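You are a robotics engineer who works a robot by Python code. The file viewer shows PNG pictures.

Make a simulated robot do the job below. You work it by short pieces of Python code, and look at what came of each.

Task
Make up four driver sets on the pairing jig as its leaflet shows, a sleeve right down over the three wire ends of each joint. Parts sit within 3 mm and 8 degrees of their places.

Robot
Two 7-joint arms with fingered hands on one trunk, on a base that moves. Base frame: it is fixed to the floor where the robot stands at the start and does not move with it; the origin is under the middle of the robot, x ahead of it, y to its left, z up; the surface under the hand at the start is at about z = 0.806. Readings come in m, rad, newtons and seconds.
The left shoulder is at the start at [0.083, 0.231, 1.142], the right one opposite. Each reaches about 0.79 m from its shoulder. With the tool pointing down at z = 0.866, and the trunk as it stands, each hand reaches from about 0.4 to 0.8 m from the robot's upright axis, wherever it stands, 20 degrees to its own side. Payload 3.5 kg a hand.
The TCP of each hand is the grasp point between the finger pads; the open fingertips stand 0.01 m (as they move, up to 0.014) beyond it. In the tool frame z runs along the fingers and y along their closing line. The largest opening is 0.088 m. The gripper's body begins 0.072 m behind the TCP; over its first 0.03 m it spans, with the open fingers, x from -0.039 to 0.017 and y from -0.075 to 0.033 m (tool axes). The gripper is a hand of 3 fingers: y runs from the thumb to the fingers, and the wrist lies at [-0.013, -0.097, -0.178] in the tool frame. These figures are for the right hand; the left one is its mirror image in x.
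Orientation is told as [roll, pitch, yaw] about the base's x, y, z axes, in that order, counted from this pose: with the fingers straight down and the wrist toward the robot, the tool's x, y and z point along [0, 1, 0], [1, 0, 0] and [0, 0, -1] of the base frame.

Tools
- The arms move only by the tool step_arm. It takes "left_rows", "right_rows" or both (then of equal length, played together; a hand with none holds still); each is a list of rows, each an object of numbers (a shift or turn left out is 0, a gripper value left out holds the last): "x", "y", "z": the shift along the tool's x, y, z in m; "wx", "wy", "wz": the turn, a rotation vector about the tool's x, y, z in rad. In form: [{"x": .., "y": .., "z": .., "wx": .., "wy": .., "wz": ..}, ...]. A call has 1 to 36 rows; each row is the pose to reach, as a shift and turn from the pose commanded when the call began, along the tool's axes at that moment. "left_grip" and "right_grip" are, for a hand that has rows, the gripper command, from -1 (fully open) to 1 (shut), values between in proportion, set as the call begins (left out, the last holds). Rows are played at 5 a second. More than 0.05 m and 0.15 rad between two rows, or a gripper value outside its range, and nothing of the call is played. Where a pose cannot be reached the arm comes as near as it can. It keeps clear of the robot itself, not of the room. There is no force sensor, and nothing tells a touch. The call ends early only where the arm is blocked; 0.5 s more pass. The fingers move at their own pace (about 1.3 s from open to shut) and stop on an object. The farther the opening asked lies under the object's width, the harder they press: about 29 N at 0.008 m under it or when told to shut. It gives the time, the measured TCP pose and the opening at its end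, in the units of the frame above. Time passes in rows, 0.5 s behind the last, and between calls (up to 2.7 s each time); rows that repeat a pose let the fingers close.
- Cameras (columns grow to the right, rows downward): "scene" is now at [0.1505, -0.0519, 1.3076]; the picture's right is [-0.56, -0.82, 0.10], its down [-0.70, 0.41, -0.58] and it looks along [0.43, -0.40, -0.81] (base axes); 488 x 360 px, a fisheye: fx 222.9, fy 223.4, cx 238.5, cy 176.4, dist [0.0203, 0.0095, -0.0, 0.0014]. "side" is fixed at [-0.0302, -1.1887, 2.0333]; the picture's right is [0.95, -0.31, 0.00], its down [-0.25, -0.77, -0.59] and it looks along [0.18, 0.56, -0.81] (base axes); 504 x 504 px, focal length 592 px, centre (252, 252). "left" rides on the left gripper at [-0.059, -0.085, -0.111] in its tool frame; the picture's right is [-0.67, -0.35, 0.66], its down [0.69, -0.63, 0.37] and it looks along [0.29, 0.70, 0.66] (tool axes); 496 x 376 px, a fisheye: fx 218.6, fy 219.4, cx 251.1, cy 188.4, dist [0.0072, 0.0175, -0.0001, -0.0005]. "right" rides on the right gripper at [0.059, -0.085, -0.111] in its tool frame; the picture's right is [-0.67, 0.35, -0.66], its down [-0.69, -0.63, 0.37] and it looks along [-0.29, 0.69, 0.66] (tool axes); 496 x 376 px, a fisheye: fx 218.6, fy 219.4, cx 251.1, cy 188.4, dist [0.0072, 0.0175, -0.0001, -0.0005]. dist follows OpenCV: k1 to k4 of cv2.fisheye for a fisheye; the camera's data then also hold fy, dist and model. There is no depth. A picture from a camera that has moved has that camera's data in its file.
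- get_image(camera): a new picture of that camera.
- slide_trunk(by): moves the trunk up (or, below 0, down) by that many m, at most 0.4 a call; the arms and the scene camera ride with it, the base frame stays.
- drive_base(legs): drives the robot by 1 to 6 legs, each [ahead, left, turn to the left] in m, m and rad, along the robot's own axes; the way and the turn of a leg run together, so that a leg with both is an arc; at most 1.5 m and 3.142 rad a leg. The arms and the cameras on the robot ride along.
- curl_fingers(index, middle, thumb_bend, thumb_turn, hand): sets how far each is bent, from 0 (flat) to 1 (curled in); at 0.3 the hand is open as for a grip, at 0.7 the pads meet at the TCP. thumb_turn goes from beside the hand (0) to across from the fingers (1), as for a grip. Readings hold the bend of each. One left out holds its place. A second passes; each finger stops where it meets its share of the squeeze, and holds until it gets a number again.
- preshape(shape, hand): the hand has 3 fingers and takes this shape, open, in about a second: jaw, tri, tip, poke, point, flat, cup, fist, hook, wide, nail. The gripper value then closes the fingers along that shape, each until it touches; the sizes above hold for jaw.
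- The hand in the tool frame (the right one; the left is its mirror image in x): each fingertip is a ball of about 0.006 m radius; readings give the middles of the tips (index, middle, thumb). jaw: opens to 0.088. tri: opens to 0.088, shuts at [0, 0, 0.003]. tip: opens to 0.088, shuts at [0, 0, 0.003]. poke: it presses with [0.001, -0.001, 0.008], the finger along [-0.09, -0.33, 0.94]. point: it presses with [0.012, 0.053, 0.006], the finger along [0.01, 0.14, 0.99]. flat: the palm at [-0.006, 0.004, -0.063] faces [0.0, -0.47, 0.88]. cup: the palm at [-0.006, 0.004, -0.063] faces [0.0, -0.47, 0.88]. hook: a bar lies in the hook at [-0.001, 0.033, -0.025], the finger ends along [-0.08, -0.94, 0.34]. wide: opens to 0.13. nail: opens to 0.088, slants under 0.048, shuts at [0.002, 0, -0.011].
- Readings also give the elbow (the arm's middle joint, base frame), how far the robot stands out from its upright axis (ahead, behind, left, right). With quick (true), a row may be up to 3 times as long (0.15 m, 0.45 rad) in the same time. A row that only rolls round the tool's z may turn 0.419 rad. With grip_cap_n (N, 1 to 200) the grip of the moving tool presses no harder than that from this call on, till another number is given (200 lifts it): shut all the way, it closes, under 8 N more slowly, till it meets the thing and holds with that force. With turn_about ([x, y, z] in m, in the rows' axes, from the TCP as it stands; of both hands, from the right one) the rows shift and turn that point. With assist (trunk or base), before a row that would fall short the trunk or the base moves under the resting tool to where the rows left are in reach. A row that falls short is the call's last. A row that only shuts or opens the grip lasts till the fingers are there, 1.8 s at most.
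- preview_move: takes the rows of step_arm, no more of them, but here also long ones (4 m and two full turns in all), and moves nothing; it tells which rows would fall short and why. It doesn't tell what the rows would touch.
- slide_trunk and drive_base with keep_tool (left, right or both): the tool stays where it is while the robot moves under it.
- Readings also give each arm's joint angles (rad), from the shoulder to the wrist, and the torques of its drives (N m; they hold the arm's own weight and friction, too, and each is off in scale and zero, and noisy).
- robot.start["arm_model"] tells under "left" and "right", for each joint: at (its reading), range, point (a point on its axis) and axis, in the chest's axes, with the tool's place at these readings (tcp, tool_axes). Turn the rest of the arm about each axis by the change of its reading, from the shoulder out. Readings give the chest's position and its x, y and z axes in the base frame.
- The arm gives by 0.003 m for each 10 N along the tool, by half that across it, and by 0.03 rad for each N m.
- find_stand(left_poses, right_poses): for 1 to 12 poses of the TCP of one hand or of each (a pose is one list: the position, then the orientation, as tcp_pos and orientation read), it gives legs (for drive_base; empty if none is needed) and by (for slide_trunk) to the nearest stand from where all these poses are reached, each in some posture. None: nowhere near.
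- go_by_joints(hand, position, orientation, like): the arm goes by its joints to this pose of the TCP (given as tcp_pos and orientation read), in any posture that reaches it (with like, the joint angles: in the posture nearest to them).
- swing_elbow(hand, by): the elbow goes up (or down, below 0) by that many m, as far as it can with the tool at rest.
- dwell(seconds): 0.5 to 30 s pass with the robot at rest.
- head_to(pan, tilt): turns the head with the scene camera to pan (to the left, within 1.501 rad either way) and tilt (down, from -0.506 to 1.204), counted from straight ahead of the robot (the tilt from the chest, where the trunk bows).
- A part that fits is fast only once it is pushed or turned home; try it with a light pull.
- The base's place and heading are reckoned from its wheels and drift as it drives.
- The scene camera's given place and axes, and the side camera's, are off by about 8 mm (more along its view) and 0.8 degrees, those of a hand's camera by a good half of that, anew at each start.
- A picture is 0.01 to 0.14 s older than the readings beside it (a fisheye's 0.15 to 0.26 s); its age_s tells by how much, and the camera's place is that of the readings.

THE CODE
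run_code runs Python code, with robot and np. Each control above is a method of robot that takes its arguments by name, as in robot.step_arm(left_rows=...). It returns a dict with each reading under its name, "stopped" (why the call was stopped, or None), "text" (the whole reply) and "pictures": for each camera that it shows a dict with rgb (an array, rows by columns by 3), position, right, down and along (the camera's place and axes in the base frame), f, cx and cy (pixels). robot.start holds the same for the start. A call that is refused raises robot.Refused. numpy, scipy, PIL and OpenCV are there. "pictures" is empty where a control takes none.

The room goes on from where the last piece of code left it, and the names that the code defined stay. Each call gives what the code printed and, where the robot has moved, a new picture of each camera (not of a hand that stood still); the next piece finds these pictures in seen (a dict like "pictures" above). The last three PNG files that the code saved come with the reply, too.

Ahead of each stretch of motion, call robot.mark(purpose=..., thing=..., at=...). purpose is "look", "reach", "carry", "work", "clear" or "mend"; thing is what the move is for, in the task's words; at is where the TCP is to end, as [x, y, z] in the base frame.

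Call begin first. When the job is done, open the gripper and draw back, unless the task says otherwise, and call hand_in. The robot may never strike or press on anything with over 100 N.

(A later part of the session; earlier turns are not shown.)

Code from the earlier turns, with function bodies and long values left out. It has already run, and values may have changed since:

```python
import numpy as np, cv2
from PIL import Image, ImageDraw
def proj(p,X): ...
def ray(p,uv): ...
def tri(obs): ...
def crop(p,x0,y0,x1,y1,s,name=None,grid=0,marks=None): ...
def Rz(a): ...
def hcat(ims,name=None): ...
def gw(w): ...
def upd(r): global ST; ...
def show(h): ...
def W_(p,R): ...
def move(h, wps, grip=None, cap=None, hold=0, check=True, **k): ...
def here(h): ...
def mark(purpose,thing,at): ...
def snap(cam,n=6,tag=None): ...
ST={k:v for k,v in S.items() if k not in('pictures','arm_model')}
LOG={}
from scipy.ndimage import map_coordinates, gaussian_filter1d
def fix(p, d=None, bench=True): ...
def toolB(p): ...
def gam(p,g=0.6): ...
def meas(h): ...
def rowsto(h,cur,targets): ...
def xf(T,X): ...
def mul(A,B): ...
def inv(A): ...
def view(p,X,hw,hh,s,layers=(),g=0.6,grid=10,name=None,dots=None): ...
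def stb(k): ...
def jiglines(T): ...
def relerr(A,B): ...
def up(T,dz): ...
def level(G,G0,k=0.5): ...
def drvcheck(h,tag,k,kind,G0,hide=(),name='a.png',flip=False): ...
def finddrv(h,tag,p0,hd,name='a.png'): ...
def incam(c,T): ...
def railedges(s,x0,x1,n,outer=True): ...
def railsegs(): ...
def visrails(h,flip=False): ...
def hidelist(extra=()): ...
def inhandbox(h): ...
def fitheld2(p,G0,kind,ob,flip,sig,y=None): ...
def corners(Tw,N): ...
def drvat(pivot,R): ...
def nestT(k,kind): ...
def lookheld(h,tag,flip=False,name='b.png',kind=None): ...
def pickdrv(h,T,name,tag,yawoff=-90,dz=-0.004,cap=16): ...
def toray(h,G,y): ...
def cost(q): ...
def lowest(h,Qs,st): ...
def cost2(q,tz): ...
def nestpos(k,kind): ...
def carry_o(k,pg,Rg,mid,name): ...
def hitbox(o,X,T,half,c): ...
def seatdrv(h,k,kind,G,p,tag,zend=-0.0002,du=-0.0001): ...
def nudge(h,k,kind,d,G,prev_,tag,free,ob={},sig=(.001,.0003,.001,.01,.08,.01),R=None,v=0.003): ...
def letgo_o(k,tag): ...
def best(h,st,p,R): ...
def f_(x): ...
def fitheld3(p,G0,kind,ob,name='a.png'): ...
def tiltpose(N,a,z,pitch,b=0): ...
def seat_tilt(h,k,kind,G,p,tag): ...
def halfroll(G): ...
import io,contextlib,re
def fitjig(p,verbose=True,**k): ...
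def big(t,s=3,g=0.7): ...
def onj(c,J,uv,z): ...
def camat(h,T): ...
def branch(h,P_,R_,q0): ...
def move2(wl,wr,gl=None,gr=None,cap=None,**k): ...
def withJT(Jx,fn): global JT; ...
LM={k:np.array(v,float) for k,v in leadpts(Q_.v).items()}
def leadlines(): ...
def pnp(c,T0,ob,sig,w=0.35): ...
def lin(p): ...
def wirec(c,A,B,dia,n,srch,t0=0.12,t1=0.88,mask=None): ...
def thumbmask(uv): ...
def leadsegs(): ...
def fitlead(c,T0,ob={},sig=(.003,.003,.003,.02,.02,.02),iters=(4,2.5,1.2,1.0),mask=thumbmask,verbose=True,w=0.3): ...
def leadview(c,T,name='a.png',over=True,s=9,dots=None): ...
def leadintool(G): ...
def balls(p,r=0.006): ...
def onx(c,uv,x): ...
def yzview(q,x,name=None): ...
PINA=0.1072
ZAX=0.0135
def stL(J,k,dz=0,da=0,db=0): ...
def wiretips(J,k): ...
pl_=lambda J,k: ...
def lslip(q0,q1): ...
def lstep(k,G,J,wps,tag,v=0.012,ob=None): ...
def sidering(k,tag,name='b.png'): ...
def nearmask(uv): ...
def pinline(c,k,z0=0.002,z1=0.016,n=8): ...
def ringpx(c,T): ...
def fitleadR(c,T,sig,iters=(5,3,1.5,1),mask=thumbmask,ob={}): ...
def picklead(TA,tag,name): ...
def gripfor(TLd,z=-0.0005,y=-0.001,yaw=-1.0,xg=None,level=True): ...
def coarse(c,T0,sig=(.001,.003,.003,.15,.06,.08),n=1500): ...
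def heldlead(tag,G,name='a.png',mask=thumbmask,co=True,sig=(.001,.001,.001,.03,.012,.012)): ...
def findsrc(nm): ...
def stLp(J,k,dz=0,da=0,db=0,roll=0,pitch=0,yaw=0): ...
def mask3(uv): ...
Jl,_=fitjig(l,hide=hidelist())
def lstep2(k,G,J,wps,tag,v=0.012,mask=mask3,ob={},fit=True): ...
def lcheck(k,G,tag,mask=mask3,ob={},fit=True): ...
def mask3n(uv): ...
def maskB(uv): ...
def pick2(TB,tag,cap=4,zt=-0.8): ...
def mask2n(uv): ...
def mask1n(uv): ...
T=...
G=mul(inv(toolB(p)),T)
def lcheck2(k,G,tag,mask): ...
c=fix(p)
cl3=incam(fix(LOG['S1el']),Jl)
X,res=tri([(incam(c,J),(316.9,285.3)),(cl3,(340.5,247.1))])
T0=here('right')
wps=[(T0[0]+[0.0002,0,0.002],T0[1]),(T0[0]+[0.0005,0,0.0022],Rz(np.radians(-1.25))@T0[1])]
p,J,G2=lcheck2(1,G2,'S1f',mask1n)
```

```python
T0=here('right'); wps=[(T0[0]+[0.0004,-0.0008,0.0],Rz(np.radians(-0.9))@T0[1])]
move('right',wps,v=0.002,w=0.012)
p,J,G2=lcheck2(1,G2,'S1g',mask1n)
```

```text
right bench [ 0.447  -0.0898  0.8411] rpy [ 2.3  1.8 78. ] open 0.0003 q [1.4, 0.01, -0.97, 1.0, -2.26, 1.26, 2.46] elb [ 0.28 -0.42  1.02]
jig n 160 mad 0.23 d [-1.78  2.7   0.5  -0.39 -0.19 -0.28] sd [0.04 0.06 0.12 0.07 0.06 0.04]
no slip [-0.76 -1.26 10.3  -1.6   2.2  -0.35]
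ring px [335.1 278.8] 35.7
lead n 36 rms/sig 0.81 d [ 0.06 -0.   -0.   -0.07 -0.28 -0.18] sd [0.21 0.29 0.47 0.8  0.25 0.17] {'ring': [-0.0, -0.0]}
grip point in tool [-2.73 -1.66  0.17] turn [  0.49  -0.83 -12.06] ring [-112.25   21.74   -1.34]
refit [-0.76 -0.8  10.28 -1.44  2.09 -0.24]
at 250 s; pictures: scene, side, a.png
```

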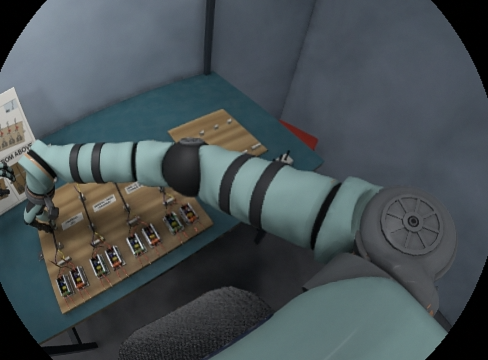

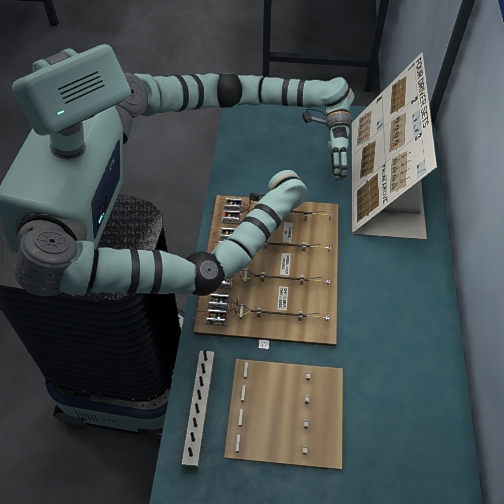

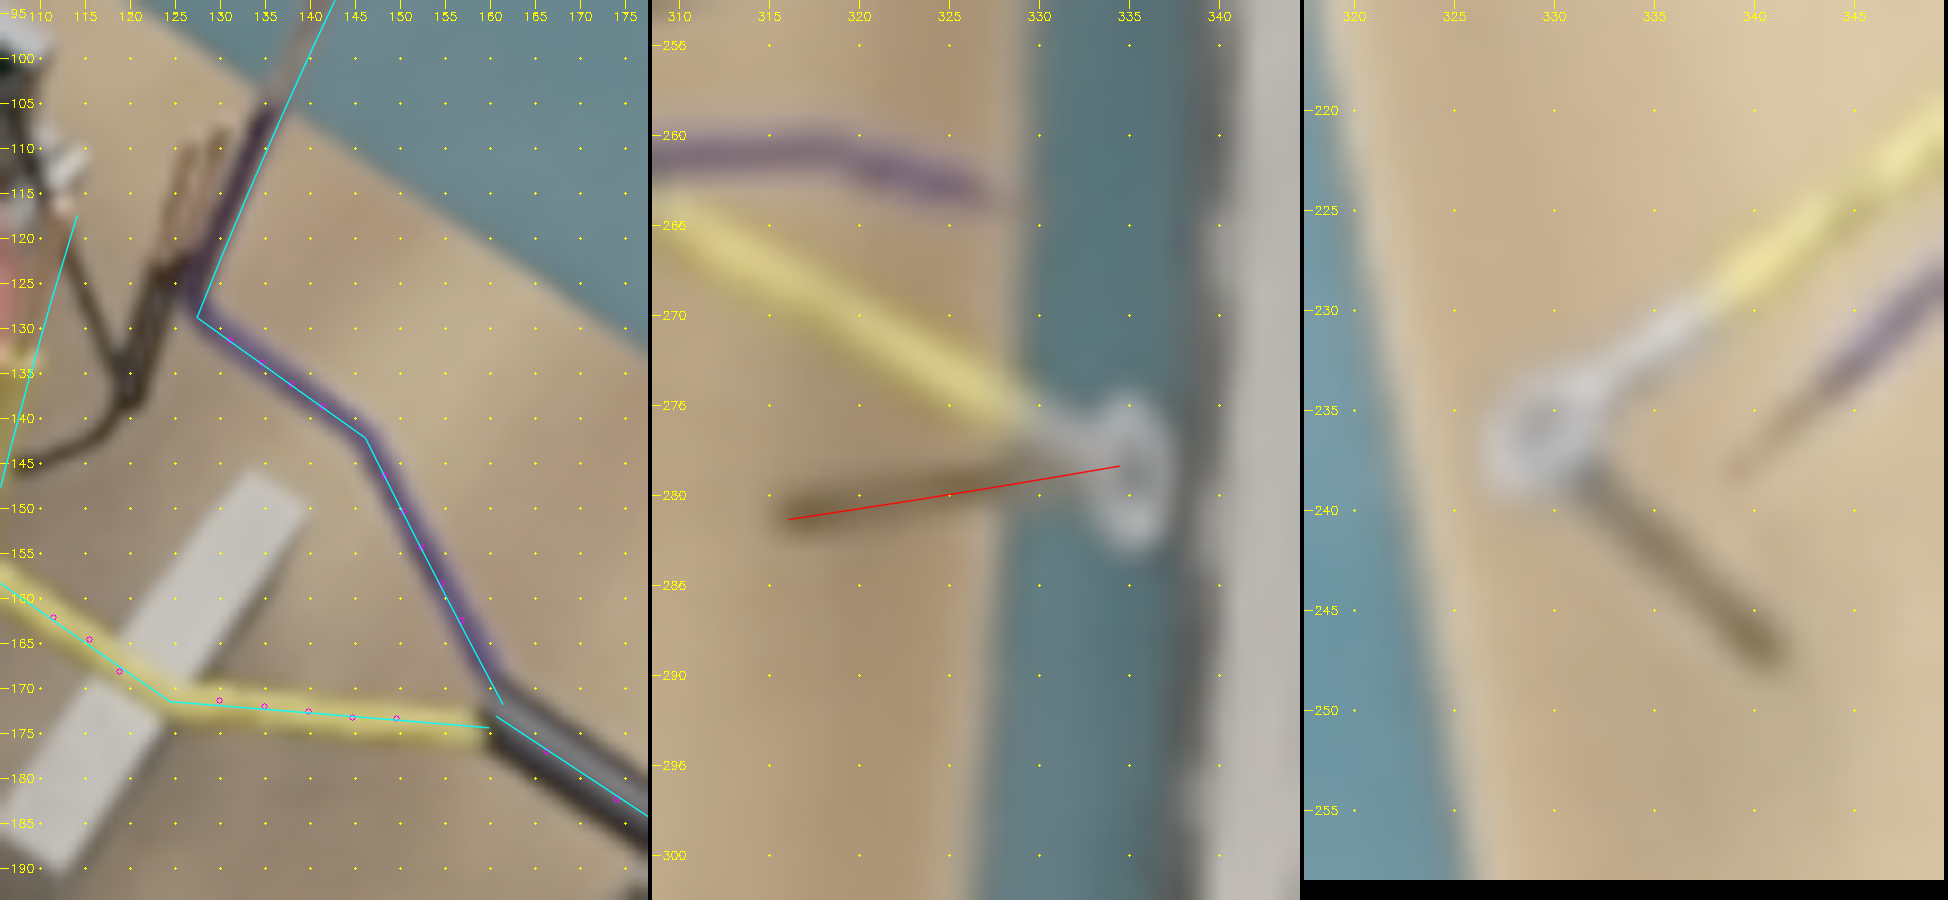

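```python
T0=here('right'); wps=[(T0[0]+[0.0001,0.0007,0.0],T0[1]),(T0[0]+[0.0001,0.0007,-0.003],T0[1])]
pts=[wps[0],wps[0],(T0[0]+[0.0001,0.0007,-0.0012],T0[1]),(T0[0]+[0.0001,0.0007,-0.0026],T0[1]),wps[1]]
r=upd(robot.step_arm(right_rows=rowsto('right',meas('right'),[W_(*x) for x in pts]))); show('right')
p,J,G2=lcheck2(1,G2,'S1h',mask1n)
```

```text
right bench [ 0.447  -0.0882  0.8384] rpy [ 2.4  1.8 78. ] open 0.0003 q [1.4, 0.01, -0.97, 0.98, -2.25, 1.26, 2.46] elb [ 0.28 -0.42  1.02]
jig n 159 mad 0.23 d [-1.87  3.92  0.22 -0.39 -0.2  -0.27] sd [0.04 0.06 0.11 0.07 0.05 0.04]
no slip [-0.58 -0.46  7.77 -1.48  2.12 -0.23]
ring px [337.3 286.5] 44.3
lead n 29 rms/sig 0.71 d [-0.02 -0.31  0.49  0.15 -1.01 -0.63] sd [0.24 0.35 0.54 0.87 0.34 0.2 ] {'ring': [-0.1, 0.0]}
grip point in tool [-2.23 -2.15 -0.3 ] turn [-0.29 -2.15 -7.86] ring [-113.1    13.15   -4.53]
refit [-1.41 -8.98 11.14 -0.98  0.66 -4.4 ]
at 252 s; pictures: scene, right, side, a.png
```

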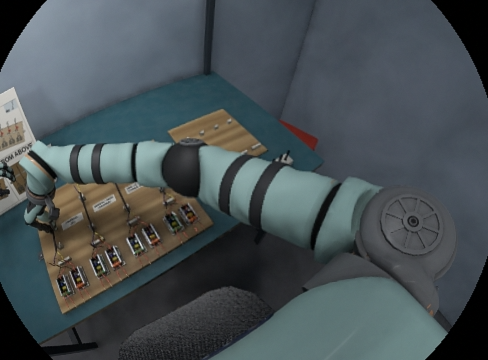

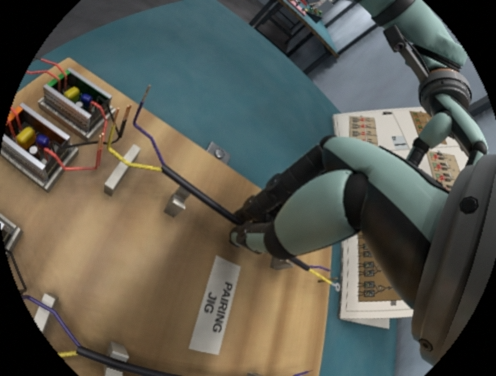

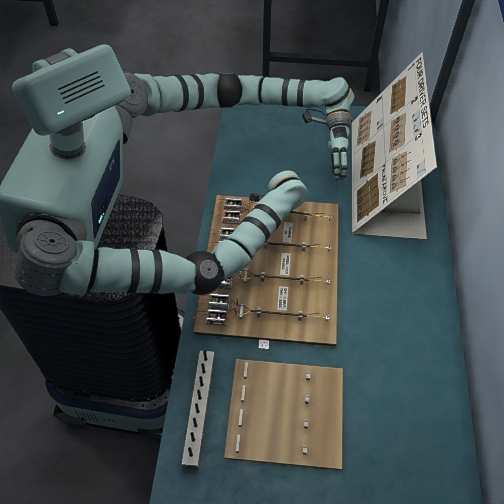

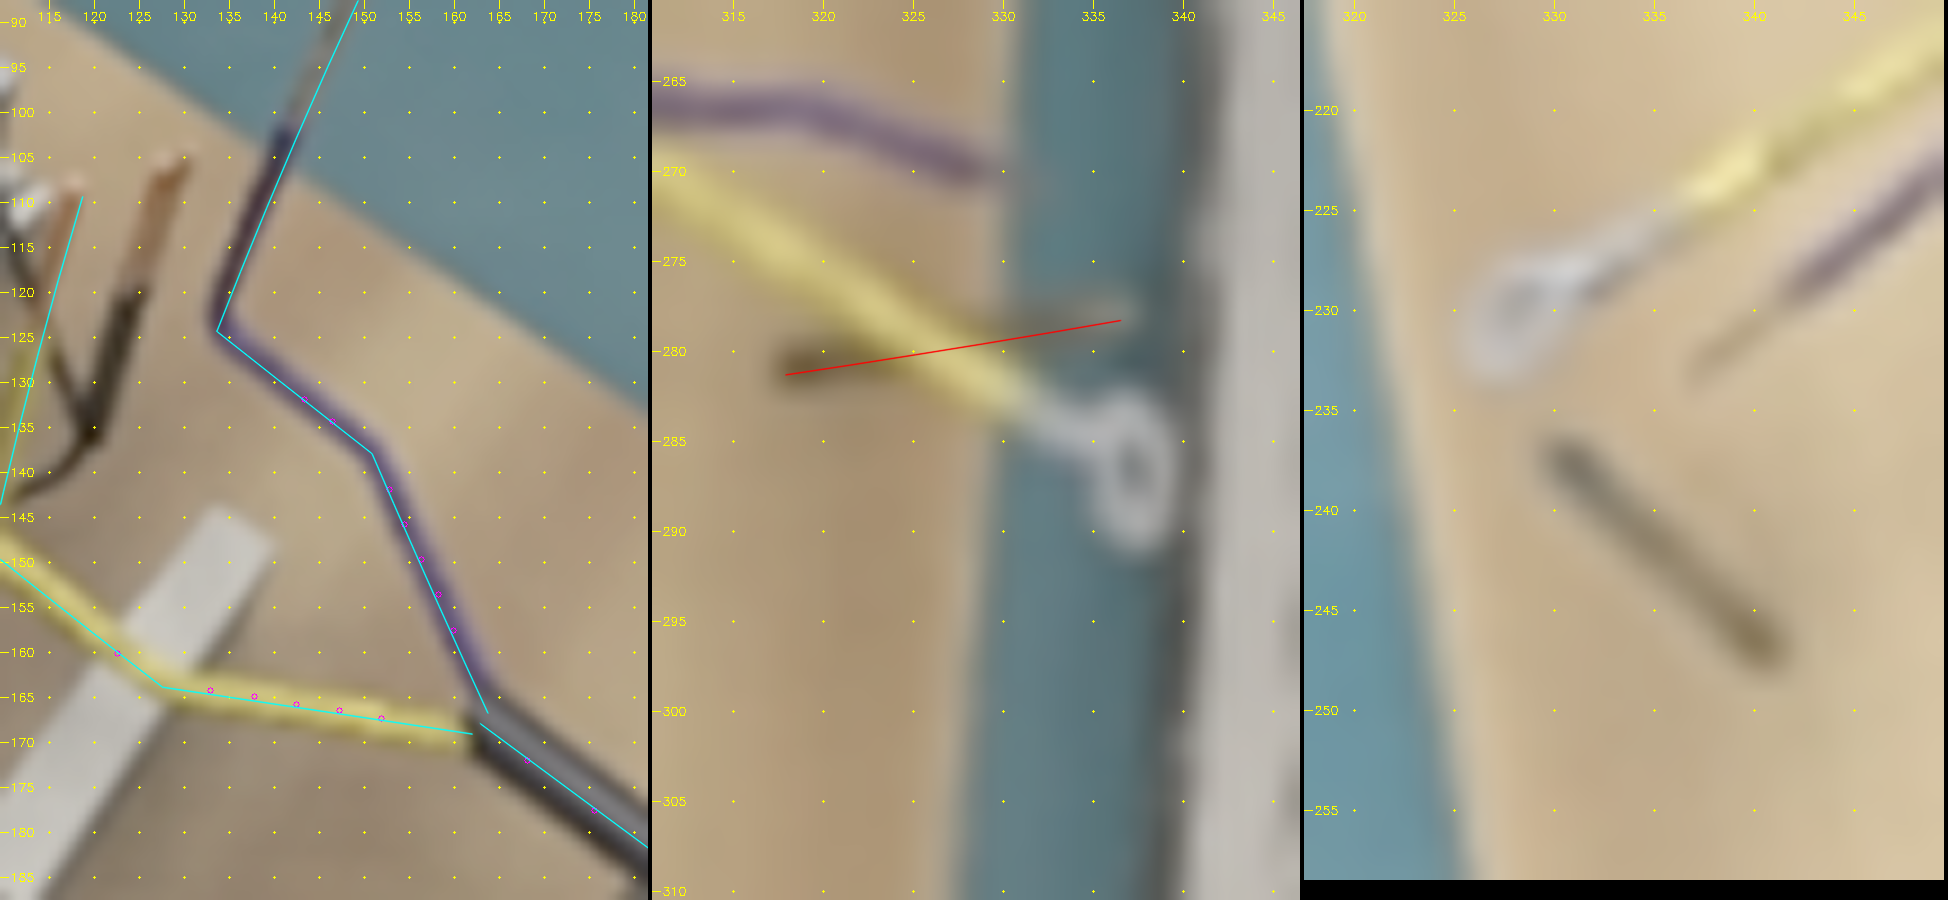

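```python
def ringfit(c,X0,R=np.eye(3),rng=2.5):
    # ring centre in a picture by its outline
    u=proj(c,X0); im=c['rgb'].astype(np.float32); a=np.linspace(0,2*np.pi,32,endpoint=False)
    P=lambda r:proj(c,X0+np.stack([r*np.cos(a),r*np.sin(a),0*a],1)@R.T)-u
    Rr,H,O=P(0.0029),P(0.0006),P(0.0055); B=im[...,2]; g=np.arange(-rng,rng+.01,0.05); D=np.stack(np.meshgrid(g,g),-1).reshape(-1,2)
    f=lambda Q:map_coordinates(B,[u[1]+D[:,1:2]+Q[None,:,1],u[0]+D[:,0:1]+Q[None,:,0]],order=3).mean(1); s=f(Rr)-0.4*f(H)-0.6*f(O)
    return u+D[s.argmax()],s.max()
def pinline(c,k,z0,z1):
    o=wirec(c,np.array([PINA,stb(k),z0]),np.array([PINA,stb(k),z1]),0.002,10,2.5,0,1)
    return np.array([x[1] for x in o]),np.array([z0+x[0]*(z1-z0) for x in o])
def ringpin(p,l,J,k,G):
    cr=incam(fix(p),J); cl3=incam(fix(l),Jl); T=mul(inv(J),mul(toolB(p),G))
    ur,s1=ringfit(cr,T[0],T[1],1.5); ul,s2=ringfit(cl3,T[0],T[1]); X,res=tri([(cr,ur),(cl3,ul)]); A=[]; b=[]
    for c_,z1 in((cr,0.009),(cl3,0.013)):
        U,Z=pinline(c_,k,0.002,z1)
        for u_,z in zip(U,Z):
            d=ray(c_,u_); n=np.cross(d,[0,0,1.]); n/=np.linalg.norm(n); A.append(n[:2]); b.append(n@c_['position'])
    P=np.linalg.lstsq(np.array(A),np.array(b),rcond=None)[0]
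    print('ring px',ur.round(2),ul.round(2),'ring',((X-[PINA,stb(k),ZAX])*1e3).round(2),res,'pin',((P-[PINA,stb(k)])*1e3).round(2),len(b),'RING-PIN',((X[:2]-P)*1e3).round(2))
    return X[:2]-P,X
for tg_ in 'bcefg':
    q=LOG['S1'+tg_]; Jq,_=fitjig(q,verbose=False,hide=hidelist()); cq=fix(q); Tq=coarse(cq,mul(toolB(q),G),sig=(.0005,.001,.001,.02,.025,.04),n=400)
    with contextlib.redirect_stdout(io.StringIO()): Tq,_=fitleadR(cq,Tq,(.0007,.0007,.0007,.02,.012,.012),iters=(2,1.5,1),mask=mask1n)
    print(tg_,end=' '); ringpin(q,LOG['S1'+tg_+'l'],Jq,1,mul(inv(toolB(q)),Tq))
G=G2
move('right',[mul(stLp(J,1,12.0,-0.6,0.0,-1,0.8),inv(G))],v=0.003,w=0.02)
p,J,G2=lcheck2(1,G,'S1i',mask1n); ringpin(p,LOG['S1il'],J,1,G2)
```

```text
b ring px [333.93 286.07] [327.8  235.02] ring [ 0.36 -1.45 11.6 ] [array([0.07, 0.03]), array([0.06, 0.02])] pin [-0.43  0.22] 20 RING-PIN [ 0.79 -1.67]
c ring px [333.92 287.27] [327.06 235.33] ring [ 0.69 -0.42 12.44] [array([0.24, 0.11]), array([0.22, 0.08])] pin [-0.46  0.23] 20 RING-PIN [ 1.15 -0.65]
e ring px [336.07 280.08] [329.72 237.1 ] ring [-0.94  2.27 10.61] [array([0.08, 0.03]), array([0.07, 0.02])] pin [-0.44  0.19] 20 RING-PIN [-0.5   2.08]
f ring px [335.17 279.25] [329.73 236.87] ring [-0.95  1.92 10.67] [array([0., 0.]), array([0., 0.])] pin [-0.38  0.07] 20 RING-PIN [-0.57  1.85]
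g ring px [335.18 278.75] [329.46 235.7 ] ring [-0.64 -0.73 10.21] [array([-0.06, -0.02]), array([-0.05, -0.02])] pin [-0.42  0.07] 20 RING-PIN [-0.22 -0.8 ]
right bench [ 0.4477 -0.09    0.8392] rpy [ 2.3  1.6 82.2] open 0.0003 q [1.42, -0.0, -0.96, 0.94, -2.2, 1.27, 2.34] elb [ 0.28 -0.42  1.02]
jig n 153 mad 0.23 d [-1.68  1.68  0.14 -0.2  -0.22 -0.22] sd [0.05 0.06 0.11 0.07 0.05 0.04]
no slip [-0.44 -0.34 12.21 -0.94  0.54 -0.26]
ring px [335.2 285. ] 37.0
lead n 29 rms/sig 0.75 d [-0.02  0.05 -0.07  0.   -0.1  -0.06] sd [0.24 0.31 0.48 0.87 0.26 0.18] {'ring': [-0.0, 0.0]}
grip point in tool [-2.19 -1.89  0.09] turn [-0.54 -1.09 -8.68] ring [-112.88   15.01   -2.12]
refit [-0.51  1.49  9.77 -0.59  1.58  0.54]
ring px [335.21 285.08] [329.42 237.55] ring [-0.06  1.54  9.69] [array([0.13, 0.06]), array([0.12, 0.04])] pin [-0.55  0.61] 20 RING-PIN [0.49 0.93]
at 253 s; pictures: scene, right, side, a.png
```

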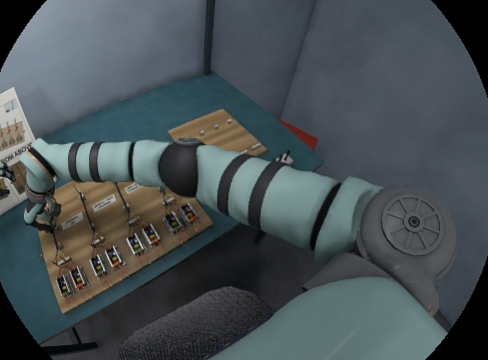

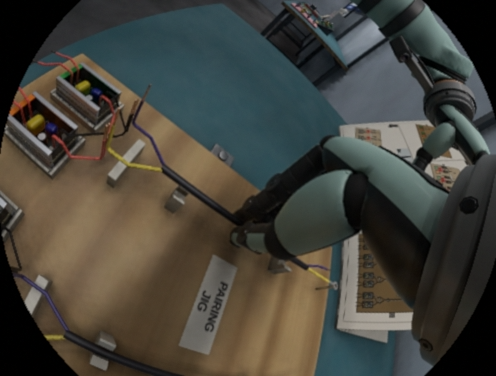

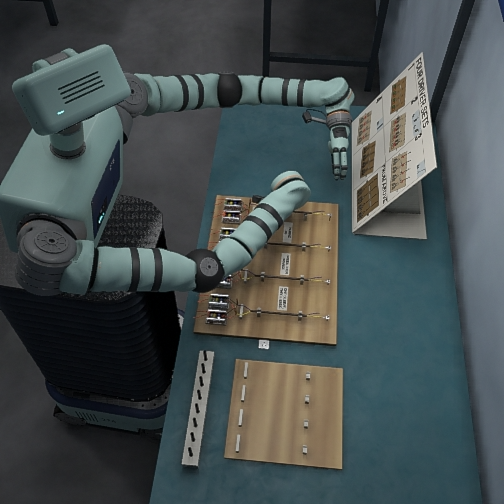

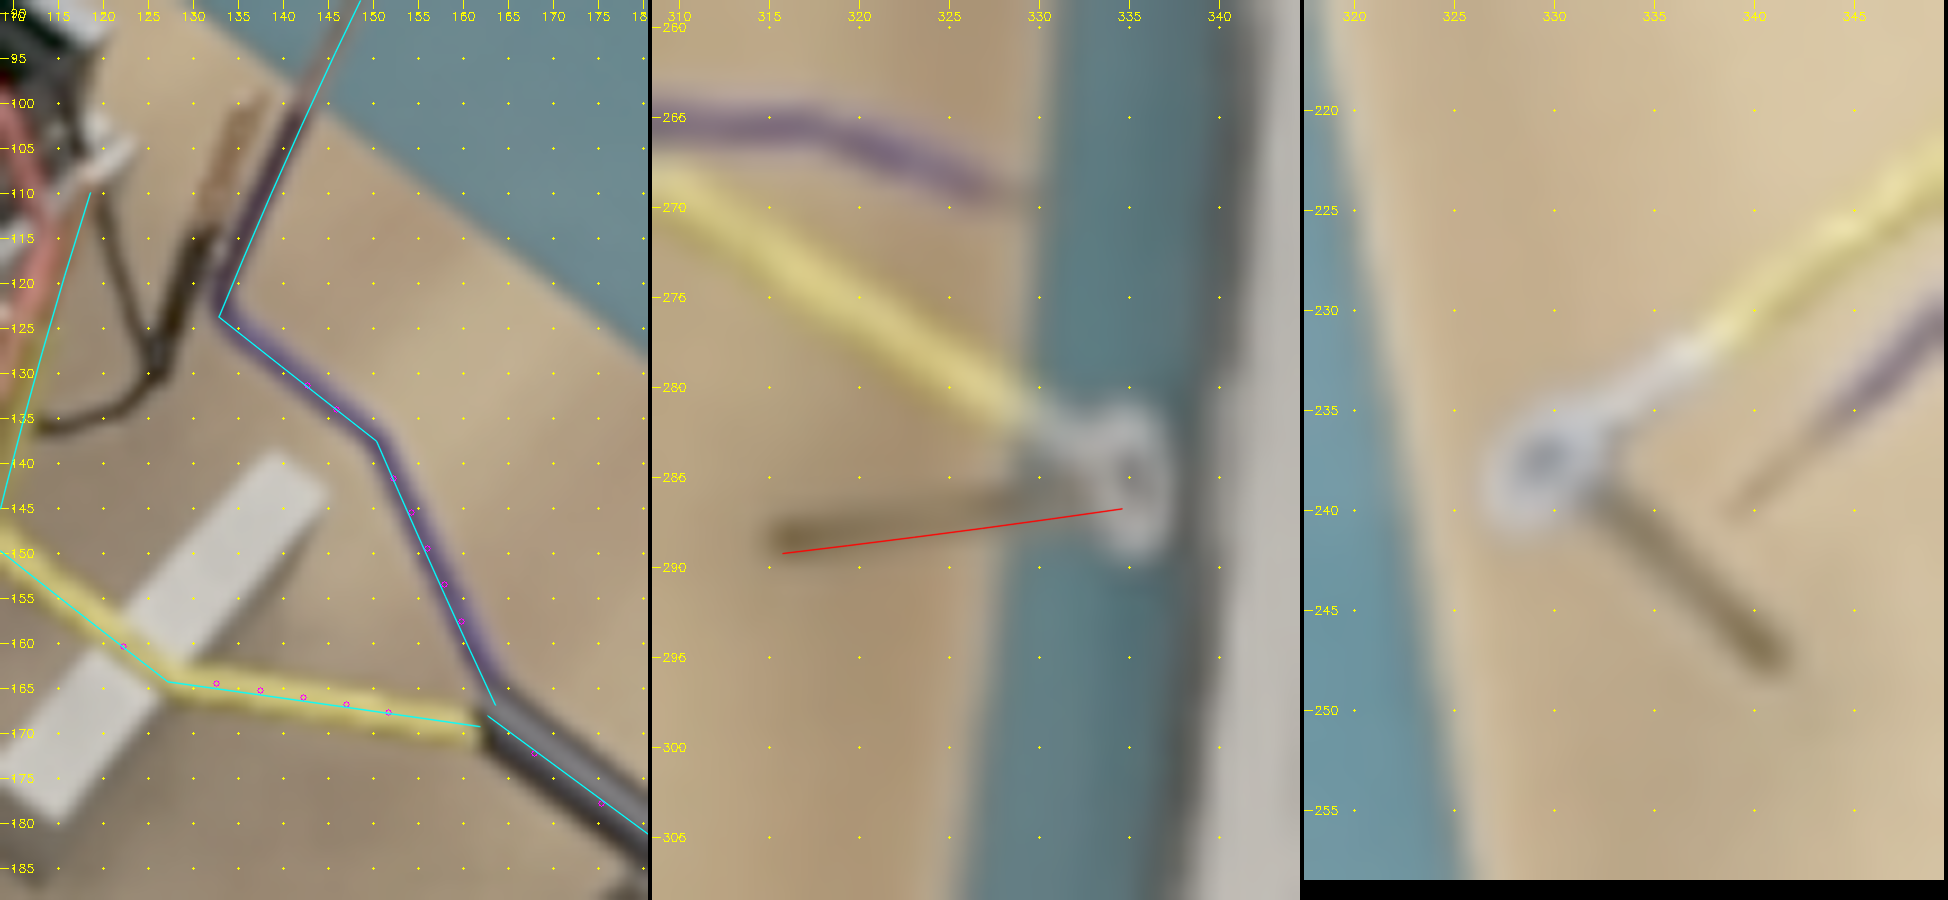

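```python
T0=here('right'); move('right',[(T0[0]+[-0.0005,-0.0006,-0.0006],Rz(np.radians(-0.15))@T0[1])],v=0.0004)
p,J,G2=lcheck2(1,G2,'S1j',mask1n); ringpin(p,LOG['S1jl'],J,1,G2)
```

```text
right bench [ 0.4476 -0.0905  0.8381] rpy [ 2.2  1.6 82. ] open 0.0003 q [1.41, -0.0, -0.96, 0.94, -2.2, 1.27, 2.34] elb [ 0.28 -0.42  1.02]
jig n 164 mad 0.29 d [-1.34  1.11  0.03 -0.35 -0.26 -0.26] sd [0.04 0.06 0.11 0.07 0.05 0.04]
no slip [-0.94  1.41  8.76 -0.45  1.56  0.44]
ring px [335.9 285. ] 40.1
lead n 29 rms/sig 0.74 d [-0.    0.05 -0.09 -0.08 -0.12 -0.08] sd [0.24 0.31 0.48 0.87 0.26 0.18] {'ring': [0.0, -0.0]}
grip point in tool [-2.13 -1.74  0.23] turn [-0.89 -1.59 -8.55] ring [-112.84   14.89   -3.  ]
refit [-0.96  1.31  9.64 -0.15  1.04  0.31]
ring px [335.98 285.15] [329.71 237.37] ring [-0.34  1.32  9.48] [array([0.14, 0.06]), array([0.13, 0.04])] pin [-0.38  0.06] 20 RING-PIN [0.05 1.26]
at 254 s; pictures: scene, side, a.png
```

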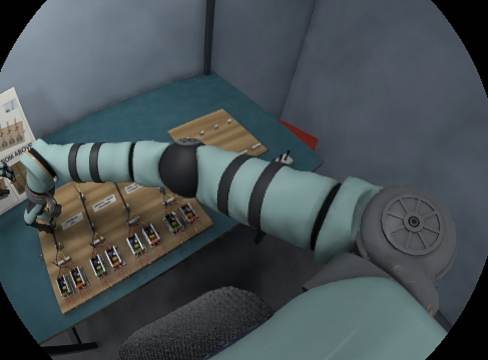

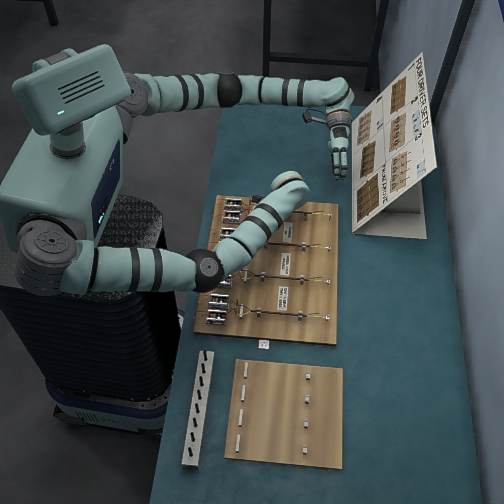

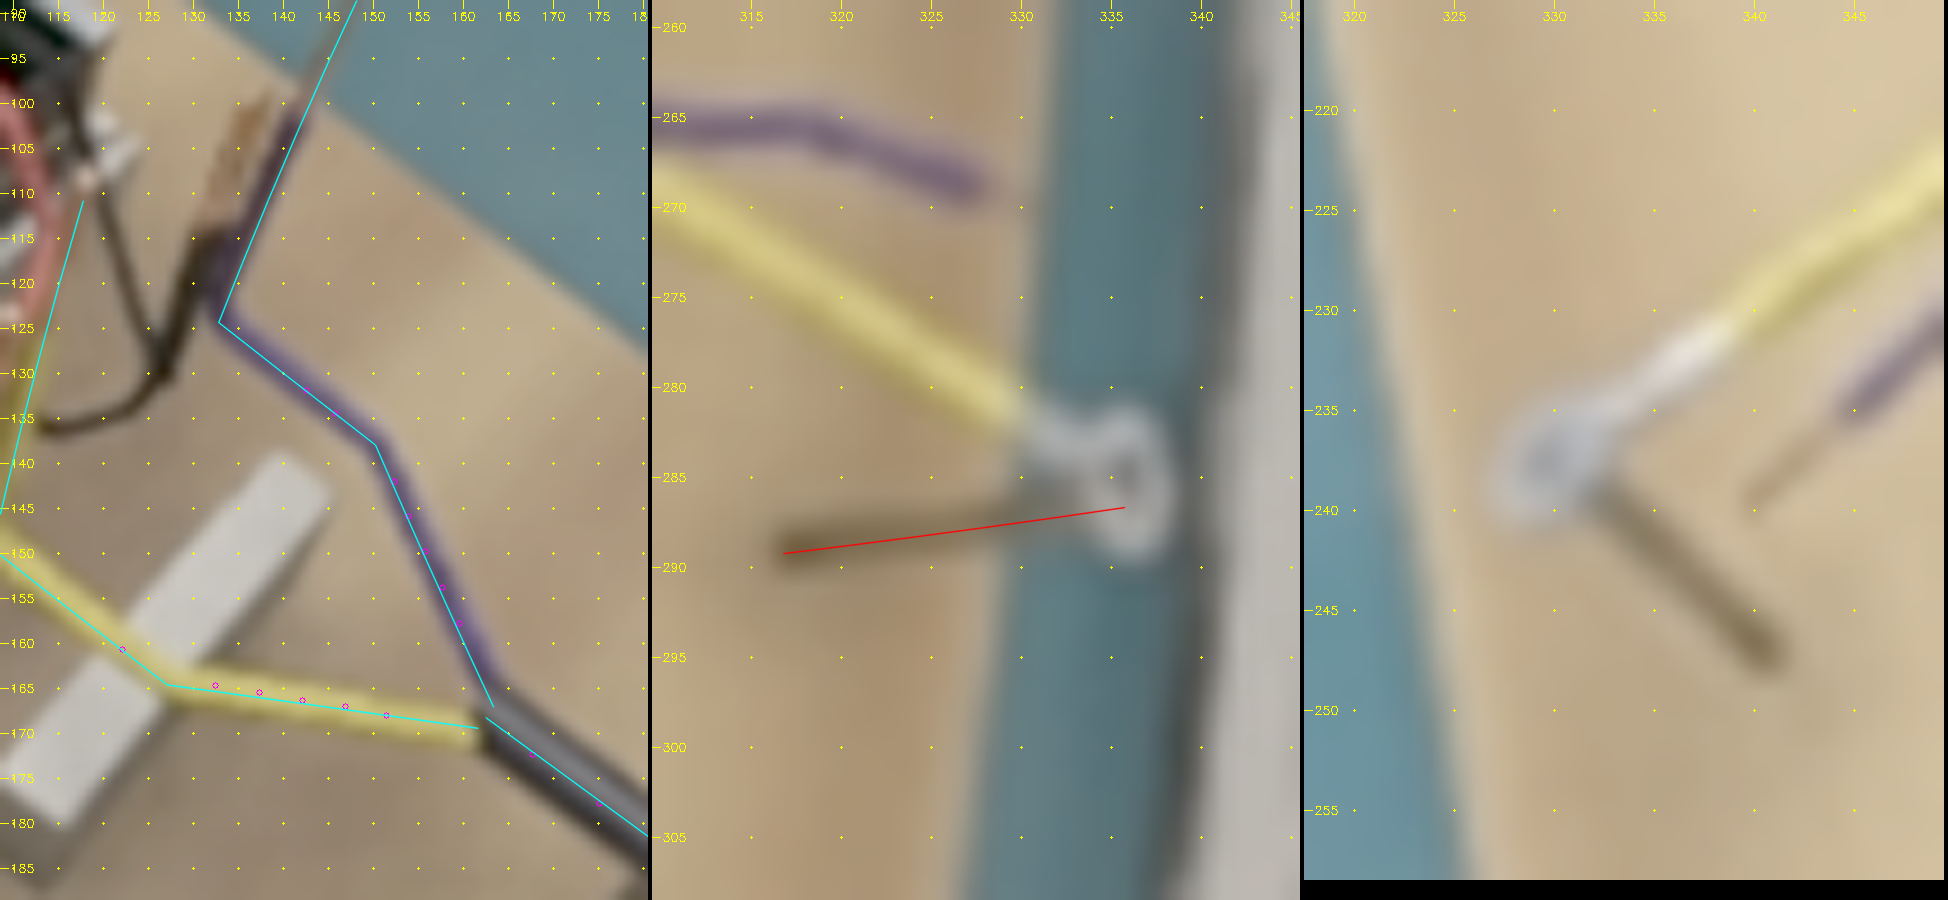

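```python
T0=here('right'); move('right',[(T0[0]+[0,-0.0001,0.0009],Rz(np.radians(-0.65))@T0[1])],v=0.0006,w=0.006)
p,J,G2=lcheck2(1,G2,'S1k',mask1n); ringpin(p,LOG['S1kl'],J,1,G2)
```

```text
right bench [ 0.448  -0.0905  0.8402] rpy [ 2.3  1.6 81.4] open 0.0003 q [1.41, 0.0, -0.96, 0.95, -2.21, 1.27, 2.36] elb [ 0.28 -0.42  1.02]
jig n 166 mad 0.27 d [-1.08  1.82  1.95 -0.33 -0.24 -0.34] sd [0.04 0.06 0.11 0.07 0.05 0.04]
no slip [-0.78 -0.22  9.66 -0.18  1.13 -0.21]
ring px [334.7 284.6] 40.0
lead n 30 rms/sig 0.69 d [ 0.01 -0.03  0.03 -0.05 -0.26 -0.18] sd [0.23 0.31 0.48 0.86 0.26 0.18] {'ring': [0.0, -0.1]}
grip point in tool [-2.19 -1.8   0.12] turn [-0.57 -0.84 -8.97] ring [-112.81   15.66   -1.6 ]
refit [-0.77  0.52  8.25 -0.42  1.91  0.2 ]
ring px [334.7  284.63] [330.49 237.65] ring [-0.37  0.51  8.  ] [array([0.04, 0.02]), array([0.04, 0.01])] pin [-0.42  0.21] 20 RING-PIN [0.05 0.3 ]
at 255 s; pictures: scene, side, a.png
```

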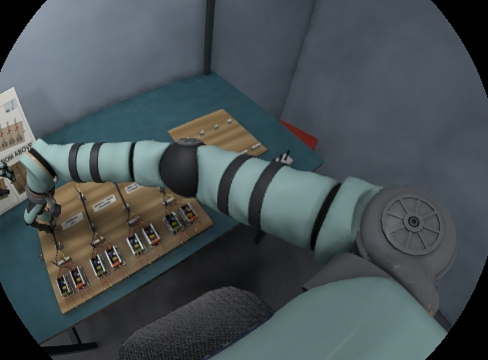

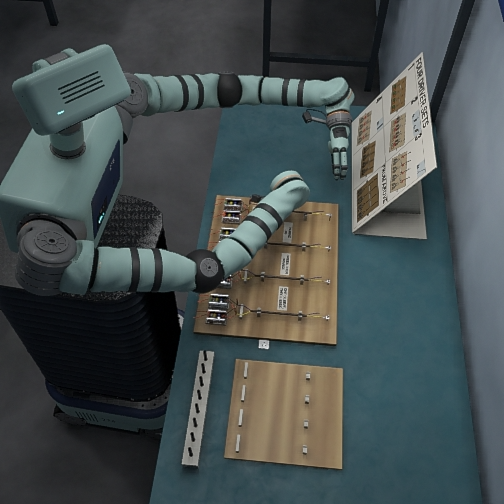

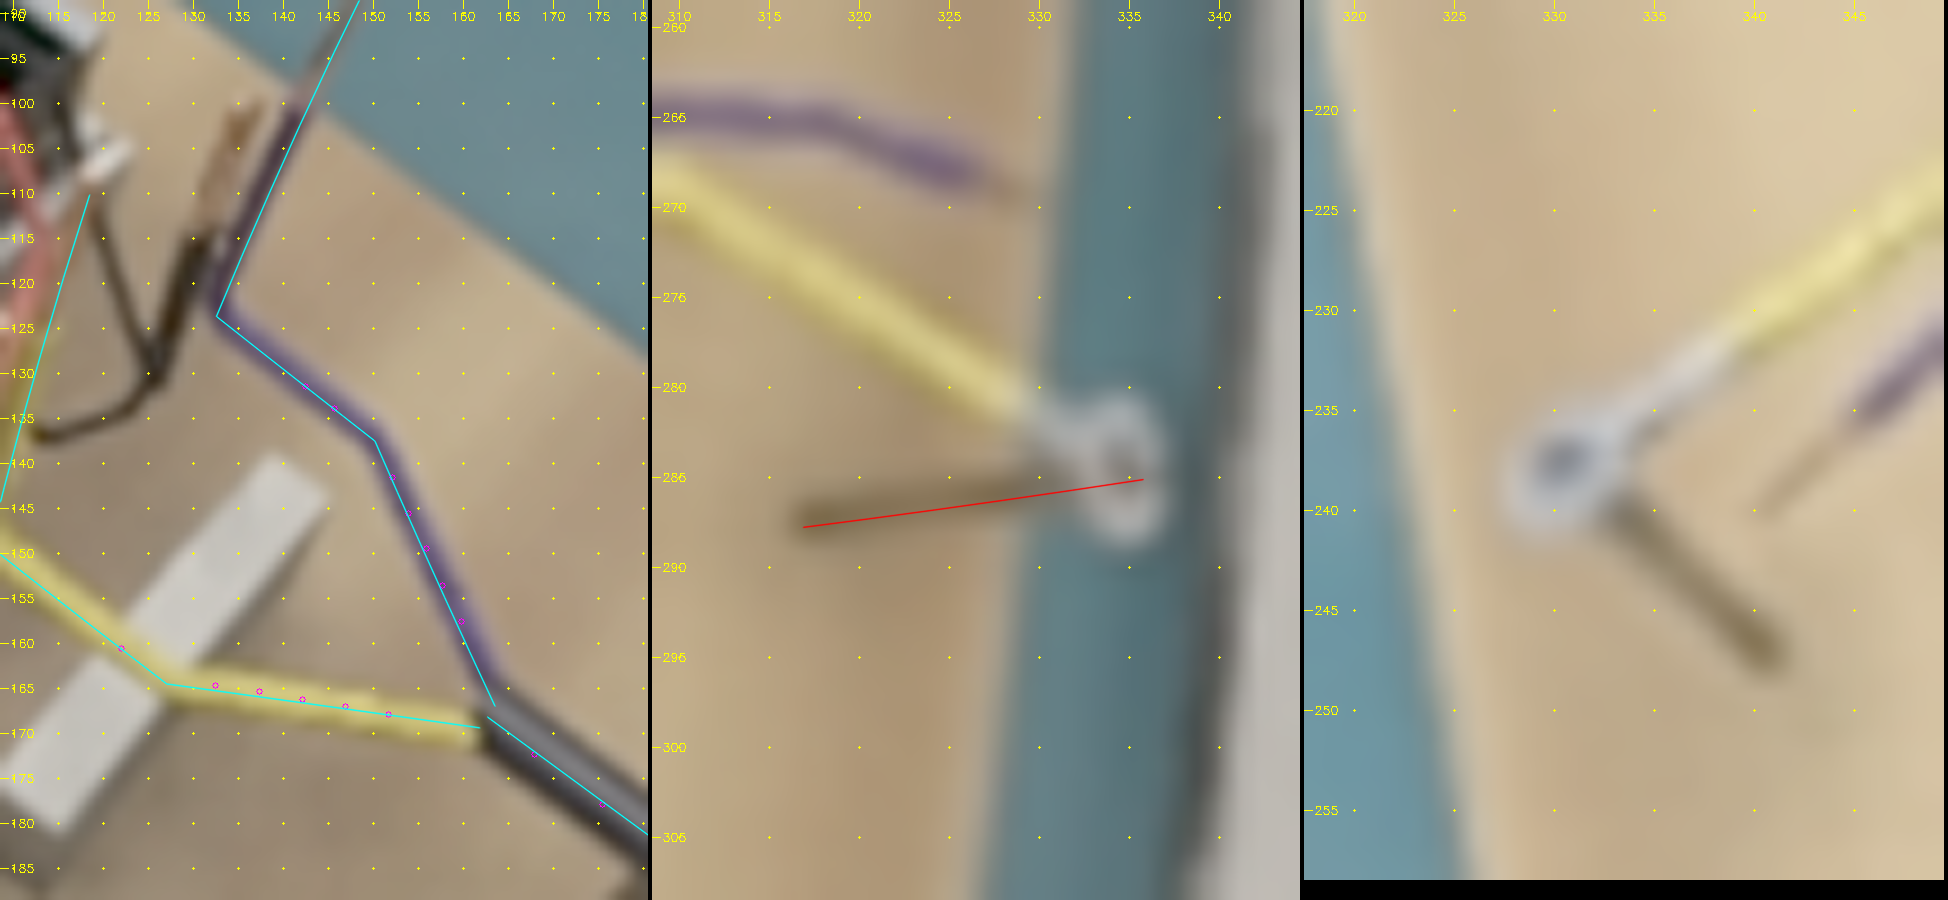

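```python
G=G2; e=relerr(mul(toolB(p),G),stL(J,1)); mark('carry','lead',mul(stLp(J,1,3),inv(G))[0])
move('right',[mul(stLp(J,1,*w),inv(G)) for w in[(5.5,e[0],e[1],e[3],1.7,e[5]),(3.0,e[0],e[1],e[3],0.7,e[5])]],v=0.003,w=0.02)
p,J,G2=lcheck2(1,G,'S1l',mask1n)
```

```text
right bench [ 0.4477 -0.0907  0.8312] rpy [ 1.3  1.8 81.5] open 0.0003 q [1.4, 0.0, -0.98, 0.96, -2.22, 1.25, 2.37] elb [ 0.28 -0.42  1.02]
jig n 157 mad 0.26 d [-0.9   1.7  -0.2  -0.42 -0.2  -0.37] sd [0.04 0.06 0.11 0.06 0.05 0.04]
no slip [-1.25  0.59  3.42 -0.67  0.93  0.26]
ring px [335.9 284.2] 21.5
lead n 31 rms/sig 1.41 d [-0.03 -0.05  0.06  0.29 -0.35 -0.23] sd [0.26 0.31 0.49 0.92 0.27 0.17] {'ring': [0.0, -0.0]}
grip point in tool [-2.33 -1.77  0.21] turn [-1.36 -1.46 -9.07] ring [-112.9    15.84   -2.85]
refit [-1.1   0.78  4.66  0.07  0.25  0.35]
at 256 s; pictures: scene, right, side, a.png
```

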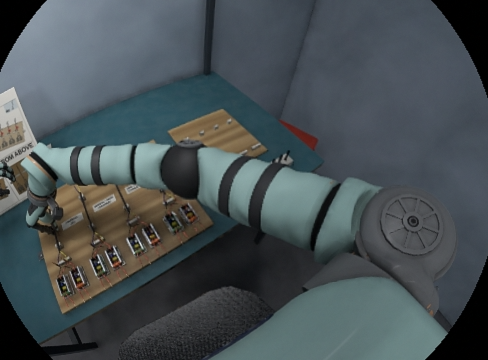

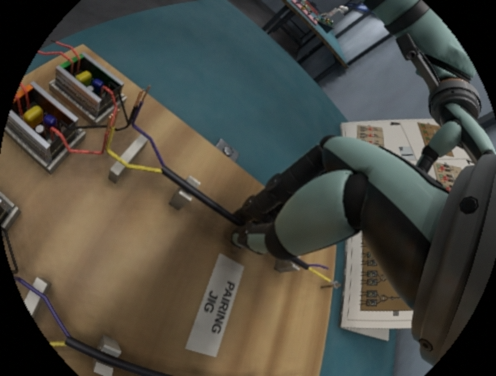

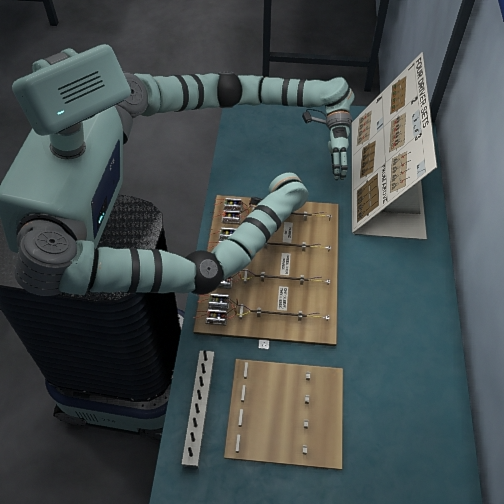

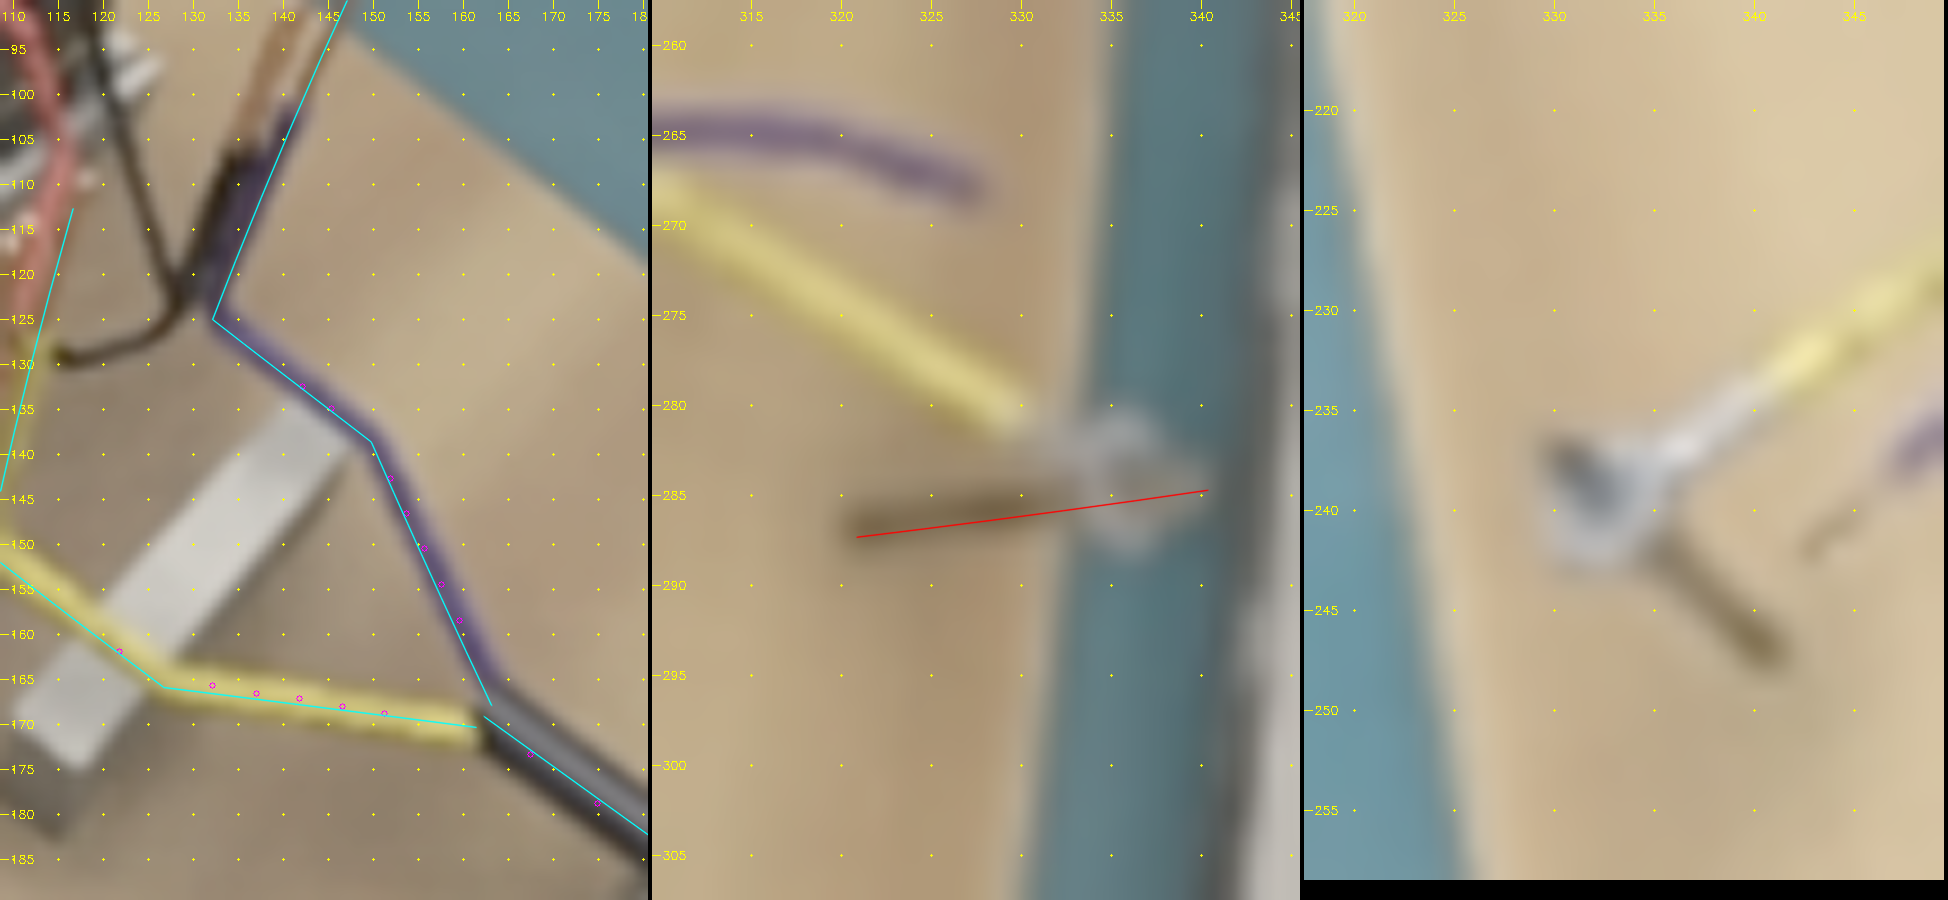

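```python
T0=here('right'); mark('clear','lead',T0[0]+[0,0,0.03])
r=upd(robot.step_arm(right_rows=rowsto('right',meas('right'),[W_(T0[0]+[0,0,-0.001],T0[1])]*2),right_grip=gw(0.015))); show('right')
p=snap('right',16,'S1m'); c=fix(p); J,_=fitjig(p,hide=hidelist()); leadview(c,stLp(J,1,1.2,-1.1,0.0))
print([(xf(inv(J),xf(toolB(p),t))*1e3).round(1) for t in np.array(ST['right_fingertips'])])
Image.fromarray(crop(gam(p,0.7),70,60,360,320,4)).save('b.png')
l=snap('left',16,'S1ml'); Image.fromarray(crop(gam(l,0.7),290,50,490,270,5)).save('c.png')
```

```text
right bench [ 0.4461 -0.0896  0.8315] rpy [ 1.4  1.8 81.6] open 0.0022 q [1.4, 0.0, -0.98, 0.96, -2.22, 1.25, 2.37] elb [ 0.28 -0.42  1.02]
jig n 144 mad 0.23 d [-1.81  2.69  0.7  -0.16 -0.18 -0.28] sd [0.06 0.07 0.11 0.07 0.05 0.04]
[array([-12.5, 159.5,  13.1]), array([  1.9, 161.9,  12.6]), array([ -9.3, 140.9,  15.6])]
at 257 s; pictures: scene, right, side, a.png, b.png, c.png
```

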